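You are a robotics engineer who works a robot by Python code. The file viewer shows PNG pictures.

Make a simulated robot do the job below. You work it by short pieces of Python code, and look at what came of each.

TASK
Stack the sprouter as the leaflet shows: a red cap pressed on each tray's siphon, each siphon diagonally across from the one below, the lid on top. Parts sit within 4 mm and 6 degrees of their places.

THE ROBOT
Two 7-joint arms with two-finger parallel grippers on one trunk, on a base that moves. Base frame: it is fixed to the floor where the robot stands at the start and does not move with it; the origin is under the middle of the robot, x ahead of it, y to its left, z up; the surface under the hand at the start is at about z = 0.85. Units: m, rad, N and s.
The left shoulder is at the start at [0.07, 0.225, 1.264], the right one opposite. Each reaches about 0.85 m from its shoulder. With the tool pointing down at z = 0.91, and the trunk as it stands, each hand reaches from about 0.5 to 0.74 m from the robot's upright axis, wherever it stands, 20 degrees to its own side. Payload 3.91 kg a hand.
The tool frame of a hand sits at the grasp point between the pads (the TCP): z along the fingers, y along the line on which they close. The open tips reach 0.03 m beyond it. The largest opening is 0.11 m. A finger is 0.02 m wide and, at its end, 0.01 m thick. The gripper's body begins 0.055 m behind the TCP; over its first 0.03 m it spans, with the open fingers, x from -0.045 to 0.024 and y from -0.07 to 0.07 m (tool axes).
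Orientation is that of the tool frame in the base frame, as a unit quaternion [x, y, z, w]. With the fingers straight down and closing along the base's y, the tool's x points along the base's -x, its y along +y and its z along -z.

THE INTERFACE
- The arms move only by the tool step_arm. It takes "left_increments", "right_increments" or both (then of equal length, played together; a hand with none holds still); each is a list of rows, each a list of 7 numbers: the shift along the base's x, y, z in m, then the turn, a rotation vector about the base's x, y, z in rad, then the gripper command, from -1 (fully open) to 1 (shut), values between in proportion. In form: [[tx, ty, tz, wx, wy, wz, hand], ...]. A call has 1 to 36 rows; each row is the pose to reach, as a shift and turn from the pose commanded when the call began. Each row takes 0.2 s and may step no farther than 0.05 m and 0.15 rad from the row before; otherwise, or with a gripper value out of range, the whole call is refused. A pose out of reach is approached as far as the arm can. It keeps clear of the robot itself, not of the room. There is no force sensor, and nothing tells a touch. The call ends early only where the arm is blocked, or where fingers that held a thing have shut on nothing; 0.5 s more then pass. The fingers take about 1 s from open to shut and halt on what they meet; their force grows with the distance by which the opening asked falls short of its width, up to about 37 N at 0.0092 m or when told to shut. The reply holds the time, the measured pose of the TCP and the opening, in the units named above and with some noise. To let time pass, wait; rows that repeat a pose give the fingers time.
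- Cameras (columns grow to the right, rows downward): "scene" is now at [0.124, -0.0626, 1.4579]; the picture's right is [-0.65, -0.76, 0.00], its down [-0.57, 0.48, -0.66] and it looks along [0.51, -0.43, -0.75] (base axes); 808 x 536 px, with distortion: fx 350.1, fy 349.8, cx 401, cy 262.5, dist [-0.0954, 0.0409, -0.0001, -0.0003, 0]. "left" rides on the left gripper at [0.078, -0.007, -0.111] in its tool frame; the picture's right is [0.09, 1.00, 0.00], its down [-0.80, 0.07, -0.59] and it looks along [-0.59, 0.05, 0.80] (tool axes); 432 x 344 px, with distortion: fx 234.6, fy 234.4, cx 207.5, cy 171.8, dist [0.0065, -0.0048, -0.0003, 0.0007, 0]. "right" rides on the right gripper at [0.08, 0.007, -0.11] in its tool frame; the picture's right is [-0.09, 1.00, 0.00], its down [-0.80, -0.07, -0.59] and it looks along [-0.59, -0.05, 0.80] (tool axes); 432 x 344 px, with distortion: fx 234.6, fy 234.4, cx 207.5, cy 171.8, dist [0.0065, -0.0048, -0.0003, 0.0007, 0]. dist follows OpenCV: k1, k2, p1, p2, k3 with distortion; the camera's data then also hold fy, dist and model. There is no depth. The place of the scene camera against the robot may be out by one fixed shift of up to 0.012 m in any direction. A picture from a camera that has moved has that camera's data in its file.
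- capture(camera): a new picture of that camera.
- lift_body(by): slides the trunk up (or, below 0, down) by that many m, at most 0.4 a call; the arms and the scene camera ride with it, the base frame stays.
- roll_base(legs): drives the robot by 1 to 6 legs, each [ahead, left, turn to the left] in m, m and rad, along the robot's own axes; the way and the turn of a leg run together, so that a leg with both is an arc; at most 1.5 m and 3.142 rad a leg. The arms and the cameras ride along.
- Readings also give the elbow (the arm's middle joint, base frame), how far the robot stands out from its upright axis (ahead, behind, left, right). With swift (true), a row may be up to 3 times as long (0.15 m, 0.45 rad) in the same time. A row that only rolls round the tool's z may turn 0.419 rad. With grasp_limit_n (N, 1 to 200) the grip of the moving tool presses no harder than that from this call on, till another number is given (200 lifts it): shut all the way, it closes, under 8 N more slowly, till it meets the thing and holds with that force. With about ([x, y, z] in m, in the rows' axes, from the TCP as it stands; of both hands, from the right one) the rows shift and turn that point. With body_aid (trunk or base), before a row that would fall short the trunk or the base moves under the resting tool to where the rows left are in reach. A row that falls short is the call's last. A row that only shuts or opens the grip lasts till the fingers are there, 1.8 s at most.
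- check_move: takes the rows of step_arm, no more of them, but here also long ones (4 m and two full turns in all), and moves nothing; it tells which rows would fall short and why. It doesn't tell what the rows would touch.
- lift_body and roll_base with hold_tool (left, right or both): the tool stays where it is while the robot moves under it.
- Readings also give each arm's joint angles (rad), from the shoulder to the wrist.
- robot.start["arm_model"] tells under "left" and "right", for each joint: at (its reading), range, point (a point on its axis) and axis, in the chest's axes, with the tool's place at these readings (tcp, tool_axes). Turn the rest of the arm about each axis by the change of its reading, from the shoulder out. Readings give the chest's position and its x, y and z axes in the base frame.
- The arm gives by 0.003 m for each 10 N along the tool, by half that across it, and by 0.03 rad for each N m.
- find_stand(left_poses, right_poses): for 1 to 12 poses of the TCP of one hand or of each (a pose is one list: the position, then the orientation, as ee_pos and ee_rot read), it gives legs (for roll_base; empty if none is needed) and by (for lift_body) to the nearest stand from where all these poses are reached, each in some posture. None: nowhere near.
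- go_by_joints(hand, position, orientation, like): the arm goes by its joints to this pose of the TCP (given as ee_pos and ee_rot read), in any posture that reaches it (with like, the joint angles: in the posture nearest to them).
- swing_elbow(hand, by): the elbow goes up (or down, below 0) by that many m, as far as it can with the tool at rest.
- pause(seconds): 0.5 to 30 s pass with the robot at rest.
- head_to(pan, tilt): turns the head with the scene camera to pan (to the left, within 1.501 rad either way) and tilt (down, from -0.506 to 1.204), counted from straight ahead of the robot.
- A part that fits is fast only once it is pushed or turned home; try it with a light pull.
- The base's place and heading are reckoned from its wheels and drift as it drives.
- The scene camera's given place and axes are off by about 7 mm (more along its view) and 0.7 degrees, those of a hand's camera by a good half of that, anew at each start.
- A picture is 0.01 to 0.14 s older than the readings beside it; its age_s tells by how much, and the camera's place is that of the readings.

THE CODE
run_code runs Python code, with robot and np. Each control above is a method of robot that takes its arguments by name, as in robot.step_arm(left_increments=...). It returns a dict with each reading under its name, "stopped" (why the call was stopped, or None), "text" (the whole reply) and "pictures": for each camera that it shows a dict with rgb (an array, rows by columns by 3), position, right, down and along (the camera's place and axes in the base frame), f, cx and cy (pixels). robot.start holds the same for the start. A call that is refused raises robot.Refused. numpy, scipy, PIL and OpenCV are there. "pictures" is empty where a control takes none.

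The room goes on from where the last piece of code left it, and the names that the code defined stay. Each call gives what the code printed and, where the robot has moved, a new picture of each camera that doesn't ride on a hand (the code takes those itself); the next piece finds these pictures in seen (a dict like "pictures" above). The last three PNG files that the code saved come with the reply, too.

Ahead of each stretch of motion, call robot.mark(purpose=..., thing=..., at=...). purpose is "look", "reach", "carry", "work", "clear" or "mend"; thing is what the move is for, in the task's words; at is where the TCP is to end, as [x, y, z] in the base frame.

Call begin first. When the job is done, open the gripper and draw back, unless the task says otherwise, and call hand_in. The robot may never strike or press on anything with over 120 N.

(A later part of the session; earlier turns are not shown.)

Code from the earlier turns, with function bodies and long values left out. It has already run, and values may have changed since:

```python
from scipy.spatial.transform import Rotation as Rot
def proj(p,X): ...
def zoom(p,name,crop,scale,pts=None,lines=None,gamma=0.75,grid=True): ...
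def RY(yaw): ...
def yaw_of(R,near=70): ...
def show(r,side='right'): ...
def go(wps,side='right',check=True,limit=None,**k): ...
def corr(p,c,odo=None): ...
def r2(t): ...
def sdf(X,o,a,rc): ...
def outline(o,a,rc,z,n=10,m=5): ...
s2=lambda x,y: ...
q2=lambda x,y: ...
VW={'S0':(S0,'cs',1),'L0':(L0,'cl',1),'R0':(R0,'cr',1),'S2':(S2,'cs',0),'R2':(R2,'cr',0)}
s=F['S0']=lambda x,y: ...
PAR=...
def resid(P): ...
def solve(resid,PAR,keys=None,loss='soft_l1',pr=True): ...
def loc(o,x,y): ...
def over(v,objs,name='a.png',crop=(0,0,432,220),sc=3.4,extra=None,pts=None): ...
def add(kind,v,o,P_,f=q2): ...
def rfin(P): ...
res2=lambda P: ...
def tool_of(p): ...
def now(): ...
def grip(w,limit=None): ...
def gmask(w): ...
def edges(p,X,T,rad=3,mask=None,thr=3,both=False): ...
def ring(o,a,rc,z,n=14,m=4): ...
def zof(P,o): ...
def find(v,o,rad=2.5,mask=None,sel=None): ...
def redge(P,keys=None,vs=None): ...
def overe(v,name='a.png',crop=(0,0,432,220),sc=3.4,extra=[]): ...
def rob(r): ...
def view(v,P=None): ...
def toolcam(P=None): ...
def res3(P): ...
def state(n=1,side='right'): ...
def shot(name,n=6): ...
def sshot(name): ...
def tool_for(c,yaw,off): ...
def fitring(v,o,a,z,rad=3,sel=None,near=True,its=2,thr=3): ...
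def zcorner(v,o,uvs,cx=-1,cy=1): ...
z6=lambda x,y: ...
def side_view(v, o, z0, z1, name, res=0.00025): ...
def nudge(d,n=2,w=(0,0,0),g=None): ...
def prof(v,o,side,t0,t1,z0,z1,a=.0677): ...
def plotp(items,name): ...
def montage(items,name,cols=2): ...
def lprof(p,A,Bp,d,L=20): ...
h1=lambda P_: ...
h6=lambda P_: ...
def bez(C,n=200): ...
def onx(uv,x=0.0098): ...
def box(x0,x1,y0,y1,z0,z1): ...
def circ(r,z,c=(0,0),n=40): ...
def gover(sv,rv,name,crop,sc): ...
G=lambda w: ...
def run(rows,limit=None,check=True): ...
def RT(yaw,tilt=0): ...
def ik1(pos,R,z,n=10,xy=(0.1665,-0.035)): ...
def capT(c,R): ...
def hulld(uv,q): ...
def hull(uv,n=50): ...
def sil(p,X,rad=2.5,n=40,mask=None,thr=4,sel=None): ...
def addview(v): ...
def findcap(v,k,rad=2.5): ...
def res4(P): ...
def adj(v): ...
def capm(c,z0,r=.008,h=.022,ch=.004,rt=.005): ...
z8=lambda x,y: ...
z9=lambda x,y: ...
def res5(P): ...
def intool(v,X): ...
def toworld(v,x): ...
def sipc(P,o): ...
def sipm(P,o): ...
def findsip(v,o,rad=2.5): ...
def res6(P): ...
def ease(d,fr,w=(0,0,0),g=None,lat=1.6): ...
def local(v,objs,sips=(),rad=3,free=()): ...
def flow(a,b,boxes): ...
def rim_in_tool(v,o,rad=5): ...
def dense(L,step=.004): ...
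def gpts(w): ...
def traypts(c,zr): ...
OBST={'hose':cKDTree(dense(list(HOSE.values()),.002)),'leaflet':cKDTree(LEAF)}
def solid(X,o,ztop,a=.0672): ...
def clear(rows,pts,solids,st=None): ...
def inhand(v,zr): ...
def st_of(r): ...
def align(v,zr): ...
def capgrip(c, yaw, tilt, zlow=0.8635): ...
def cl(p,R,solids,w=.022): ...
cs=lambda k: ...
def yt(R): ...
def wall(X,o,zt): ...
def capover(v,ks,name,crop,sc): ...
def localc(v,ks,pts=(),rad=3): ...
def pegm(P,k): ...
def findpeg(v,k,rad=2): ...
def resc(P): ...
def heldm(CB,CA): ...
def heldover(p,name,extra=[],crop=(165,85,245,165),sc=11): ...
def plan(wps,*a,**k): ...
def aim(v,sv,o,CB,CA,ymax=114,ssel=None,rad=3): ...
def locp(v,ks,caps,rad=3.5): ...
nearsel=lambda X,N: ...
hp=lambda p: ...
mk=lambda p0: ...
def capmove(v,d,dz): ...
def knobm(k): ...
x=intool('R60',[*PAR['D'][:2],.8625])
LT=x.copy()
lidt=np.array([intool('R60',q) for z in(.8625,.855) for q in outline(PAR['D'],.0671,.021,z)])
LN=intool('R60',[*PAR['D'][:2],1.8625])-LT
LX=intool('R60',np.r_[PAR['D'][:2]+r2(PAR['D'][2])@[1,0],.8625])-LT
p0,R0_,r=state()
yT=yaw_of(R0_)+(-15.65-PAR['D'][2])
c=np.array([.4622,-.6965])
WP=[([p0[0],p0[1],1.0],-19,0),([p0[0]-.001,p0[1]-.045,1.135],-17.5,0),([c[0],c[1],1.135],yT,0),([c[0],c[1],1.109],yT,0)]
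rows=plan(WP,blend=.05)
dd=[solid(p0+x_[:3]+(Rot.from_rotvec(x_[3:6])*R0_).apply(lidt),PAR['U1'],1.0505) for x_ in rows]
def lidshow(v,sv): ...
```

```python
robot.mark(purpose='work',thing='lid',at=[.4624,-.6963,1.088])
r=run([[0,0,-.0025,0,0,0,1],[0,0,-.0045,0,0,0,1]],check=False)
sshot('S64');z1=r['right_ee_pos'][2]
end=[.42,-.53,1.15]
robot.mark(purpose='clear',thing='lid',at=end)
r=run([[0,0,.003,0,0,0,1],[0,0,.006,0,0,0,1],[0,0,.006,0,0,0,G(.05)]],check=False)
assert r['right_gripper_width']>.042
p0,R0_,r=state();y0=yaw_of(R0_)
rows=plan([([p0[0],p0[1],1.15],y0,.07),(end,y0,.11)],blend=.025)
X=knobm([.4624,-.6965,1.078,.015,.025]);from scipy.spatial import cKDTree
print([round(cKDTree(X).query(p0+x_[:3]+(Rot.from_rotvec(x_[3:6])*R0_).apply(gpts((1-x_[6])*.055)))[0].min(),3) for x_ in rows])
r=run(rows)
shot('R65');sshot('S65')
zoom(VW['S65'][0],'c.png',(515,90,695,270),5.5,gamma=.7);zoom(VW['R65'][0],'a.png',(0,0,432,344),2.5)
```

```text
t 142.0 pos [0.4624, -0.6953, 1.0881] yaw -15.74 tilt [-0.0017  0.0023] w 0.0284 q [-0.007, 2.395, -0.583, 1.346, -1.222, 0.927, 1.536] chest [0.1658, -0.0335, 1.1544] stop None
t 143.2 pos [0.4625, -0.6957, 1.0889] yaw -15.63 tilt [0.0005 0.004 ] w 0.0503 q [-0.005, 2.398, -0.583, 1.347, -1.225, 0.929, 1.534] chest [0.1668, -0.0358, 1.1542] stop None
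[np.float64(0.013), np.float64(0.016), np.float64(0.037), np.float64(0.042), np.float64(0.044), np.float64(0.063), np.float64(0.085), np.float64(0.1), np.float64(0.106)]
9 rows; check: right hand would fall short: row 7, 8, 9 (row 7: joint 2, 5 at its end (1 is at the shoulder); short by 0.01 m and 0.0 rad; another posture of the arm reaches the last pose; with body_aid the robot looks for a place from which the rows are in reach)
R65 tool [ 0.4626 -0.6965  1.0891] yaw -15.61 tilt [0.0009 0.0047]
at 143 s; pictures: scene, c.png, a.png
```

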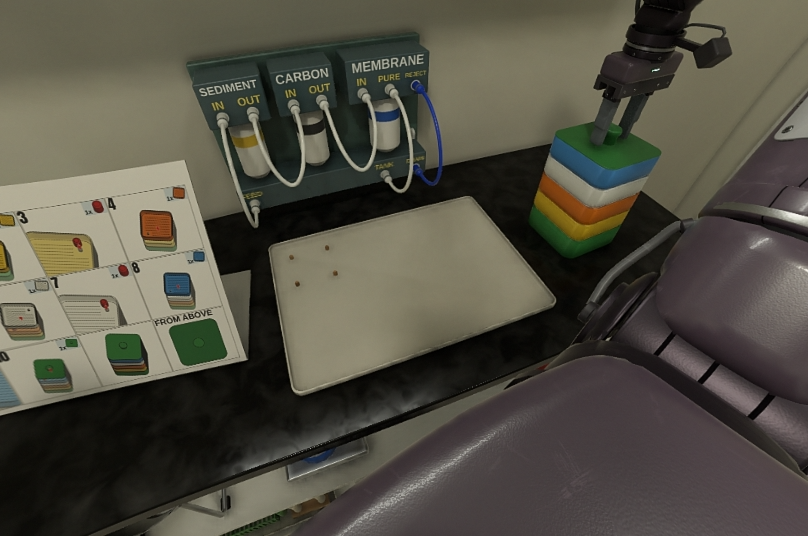

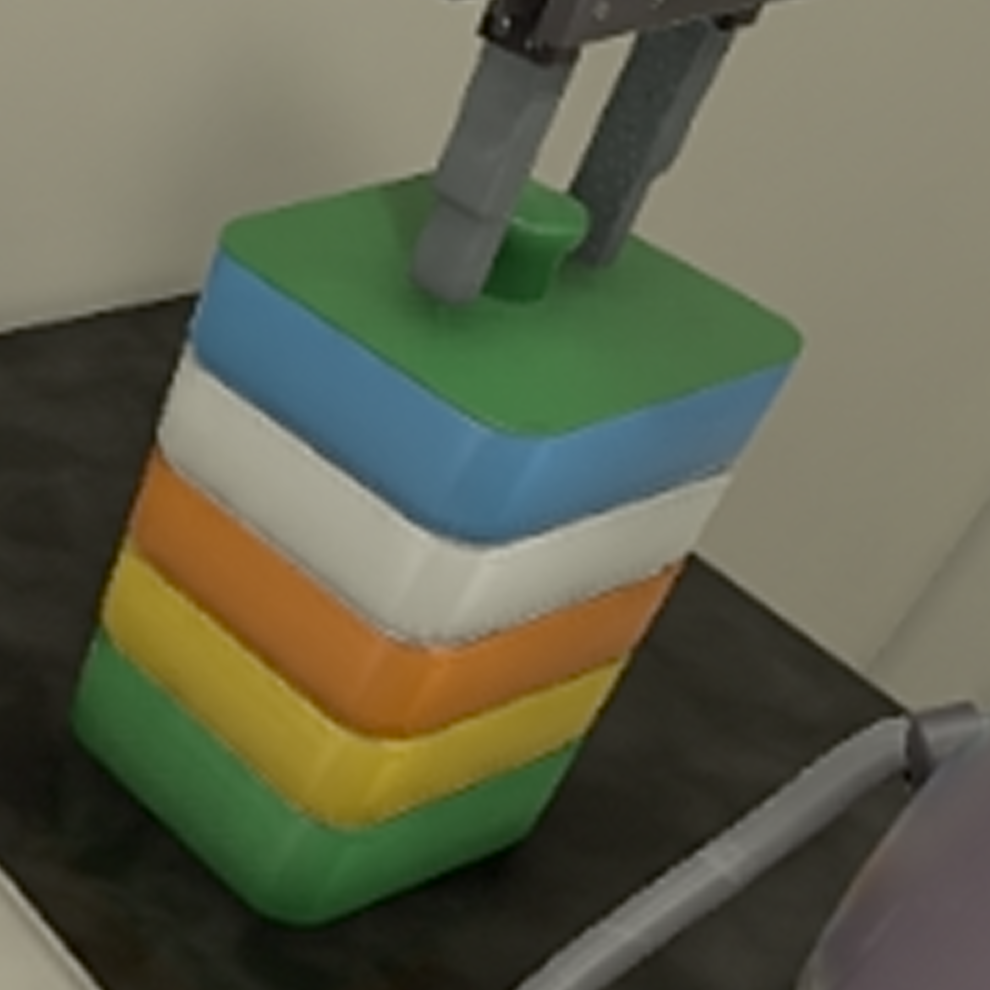

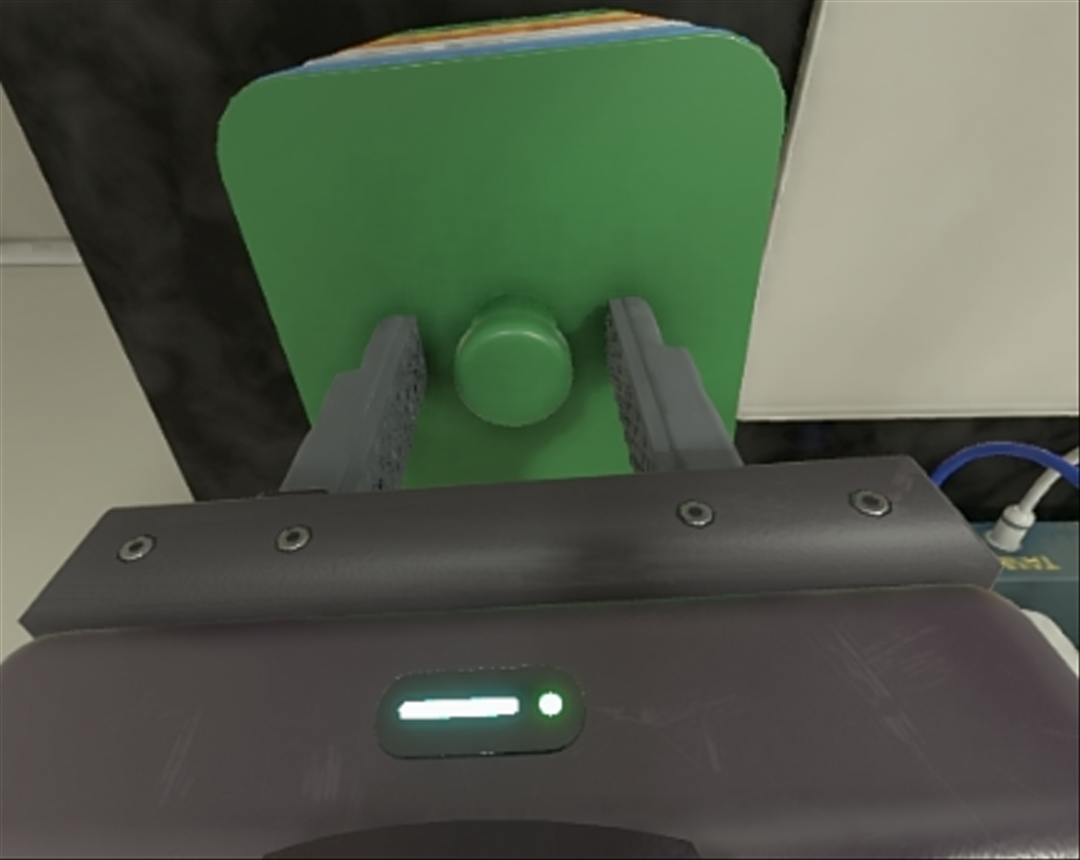

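```python
p0,R0_,r=state();y0=yaw_of(R0_)
for end in ([.46,-.50,1.11],[.48,-.50,1.10],[.49,-.49,1.08]):
    rows=plan([([p0[0],p0[1],1.148],y0,.066),([p0[0],-.62,1.14],y0,.09),(end,y0,.11)],blend=.022)
    cl=[round(float(cKDTree(X).query(p0+x_[:3]+(Rot.from_rotvec(x_[3:6])*R0_).apply(gpts((1-x_[6])*.055)))[0].min()),3) for x_ in rows];print(cl)
    if 'every row is in reach' in robot.check_move(right_increments=rows)['text'] and min(cl)>.01:
        robot.mark(purpose='clear',thing='lid',at=end);r=run(rows,check=False);break
shot('R66');sshot('S66')
zoom(VW['S66'][0],'c.png',(515,90,695,270),5.5,gamma=.7);zoom(VW['R66'][0],'a.png',(0,0,432,344),2.5)
p=view('S66');zoom(p,'b.png',(515,90,695,270),5.5,gamma=.7,lines=[proj(p,outline(PAR['B'],.0671,.021,z)[(slice(None) if z>1.051 else slice(12,44))]) for z in(.8981,.9361,.9741,1.0121,1.0501,1.0526)])
```

```text
[0.013, 0.018, 0.038, 0.035, 0.034, 0.061, 0.09, 0.109, 0.116]
t 145.5 pos [0.4593, -0.4987, 1.11] yaw -15.87 tilt [ 0.002  -0.0003] w 0.1085 q [0.4, 2.477, -0.3, 2.026, -1.361, 0.834, 2.065] chest [0.1666, -0.0352, 1.153] stop None
R66 tool [ 0.4597 -0.4993  1.1104] yaw -15.75 tilt [ 0.0023 -0.0003]
at 145 s; pictures: scene, c.png, a.png, b.png
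```

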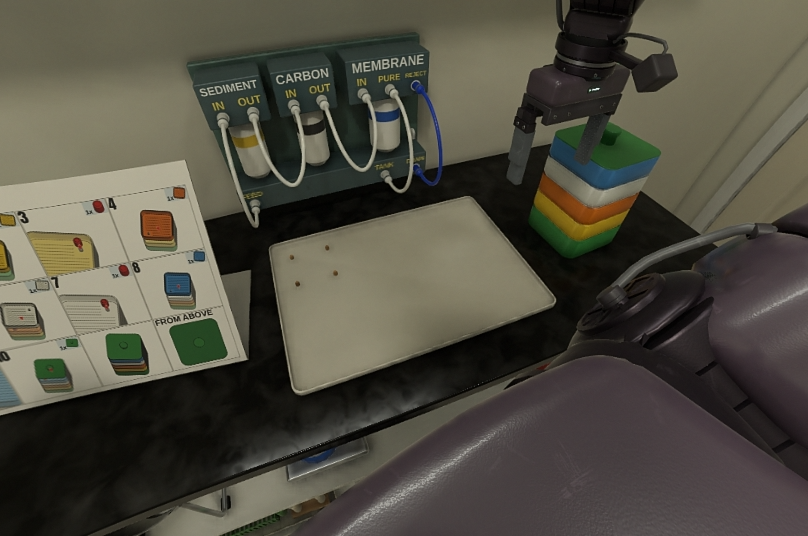

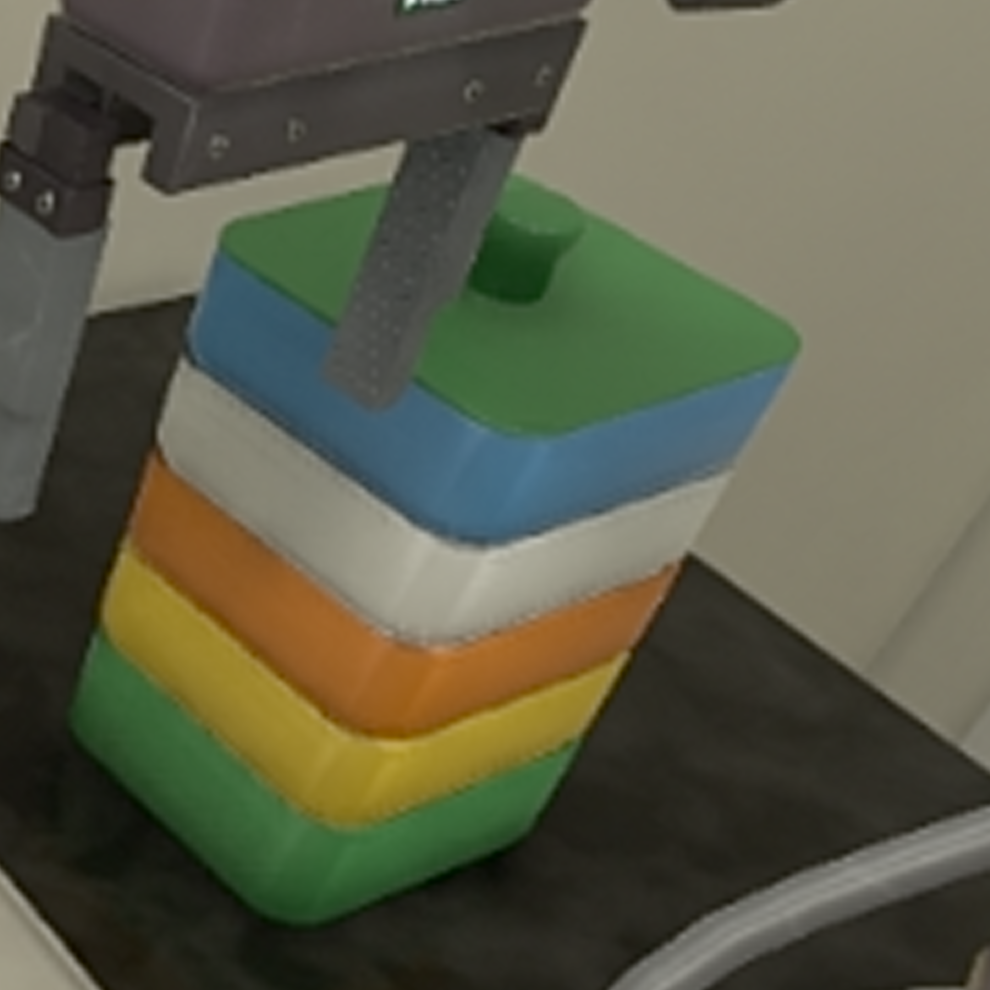

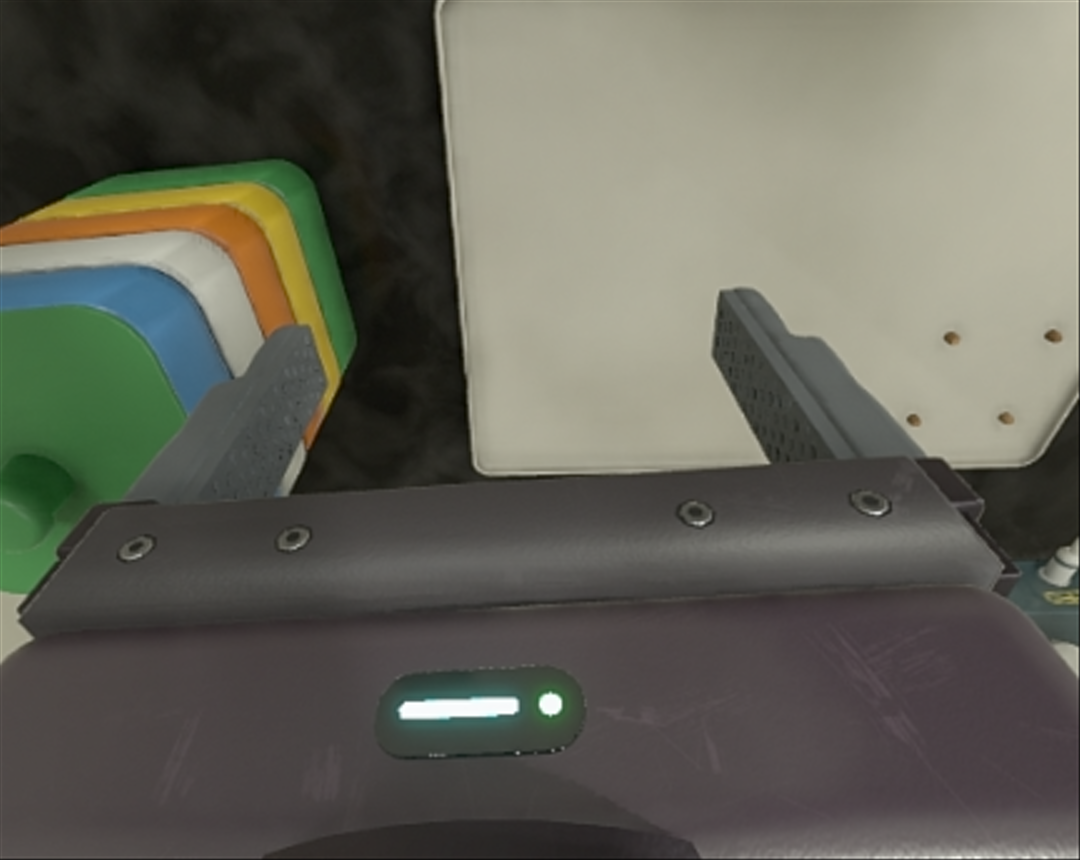

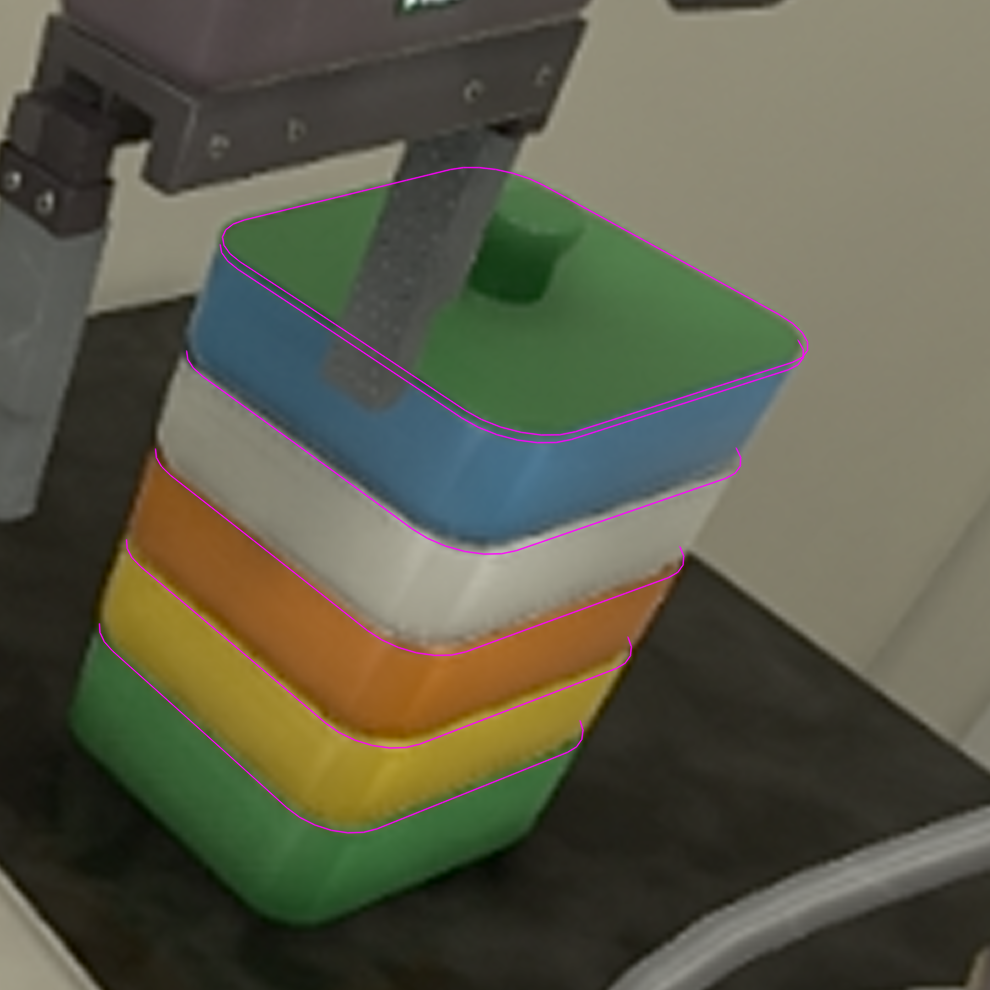

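```python
LC=OBST['leaflet'].data.mean(0);cand=[]
for v,(p,c_,o_) in VW.items():
    try:
        q=view(v);dz=(LC-q['position'])@q['along'];uv=proj(q,LC[None])[0];H_,W_=p['rgb'].shape[:2]
        if dz>0 and 30<uv[0]<W_-30 and 20<uv[1]<(H_ if c_=='cs' else 200):cand.append((round(float(q['f']/dz)),v,uv.round(0).tolist()))
    except Exception as e:pass
print(sorted(cand,reverse=True)[:8])
p=robot.start['pictures']['scene'];uv=proj(p,OBST['leaflet'].data);x0,y0=np.maximum(uv.min(0)-10,0);x1,y1=uv.max(0)+10
zoom(p,'a.png',(int(x0),int(y0),int(x1),int(y1)),5)
zoom(VW['S66'][0],'b.png',(0,150,260,420),4.2)
p0,R0_,r=state();print('hand to stack',round(solid(p0+R0_.apply(gpts(.11)),PAR['U1'],1.053),3))
```

```text
[(1429, 'R20', [149.0, 167.0]), (1364, 'R19', [320.0, 177.0]), (705, 'S45', [170.0, 255.0]), (705, 'S35', [170.0, 255.0]), (705, 'S29', [169.0, 255.0]), (705, 'S27', [170.0, 255.0]), (705, 'S26', [169.0, 256.0]), (705, 'S25', [169.0, 256.0])]
hand to stack 0.062
at 145 s; pictures: a.png, b.png
```

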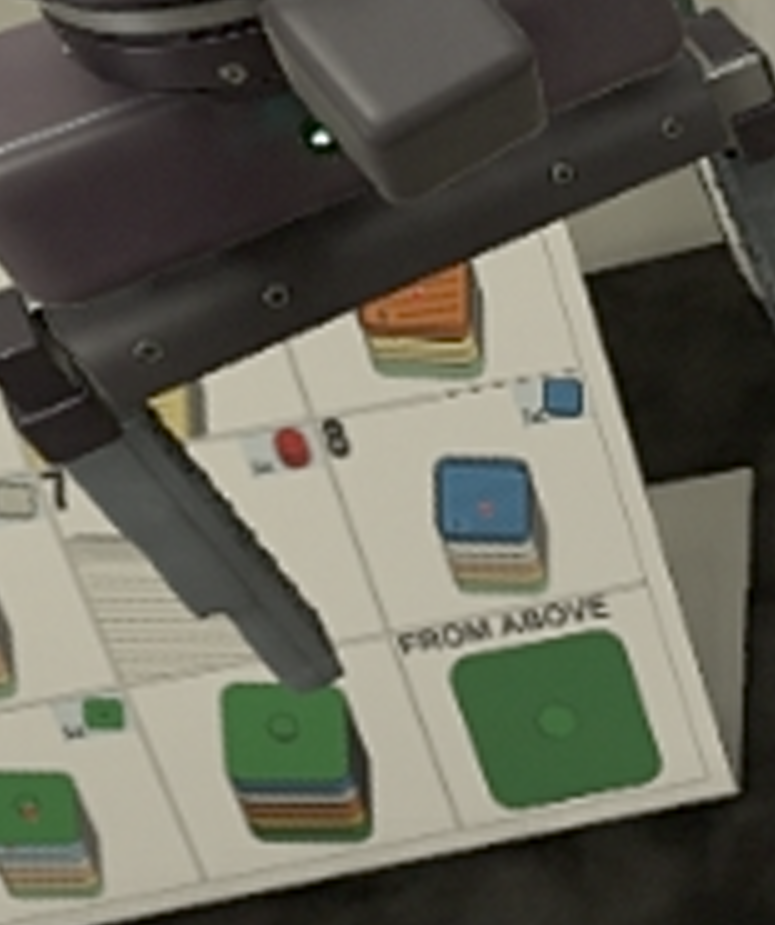

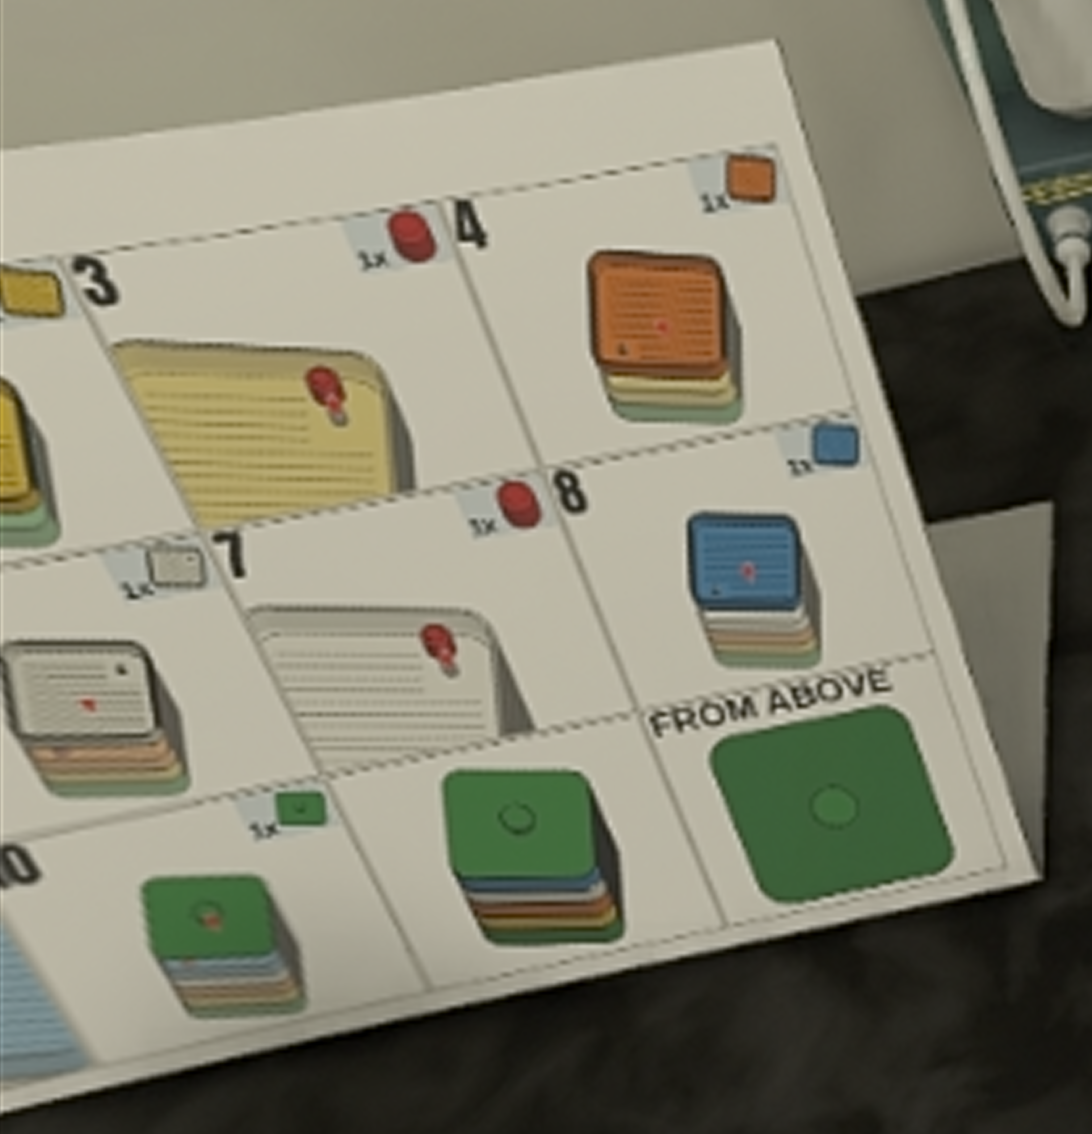

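Request:
hand_in()

```text
Handed in.
```

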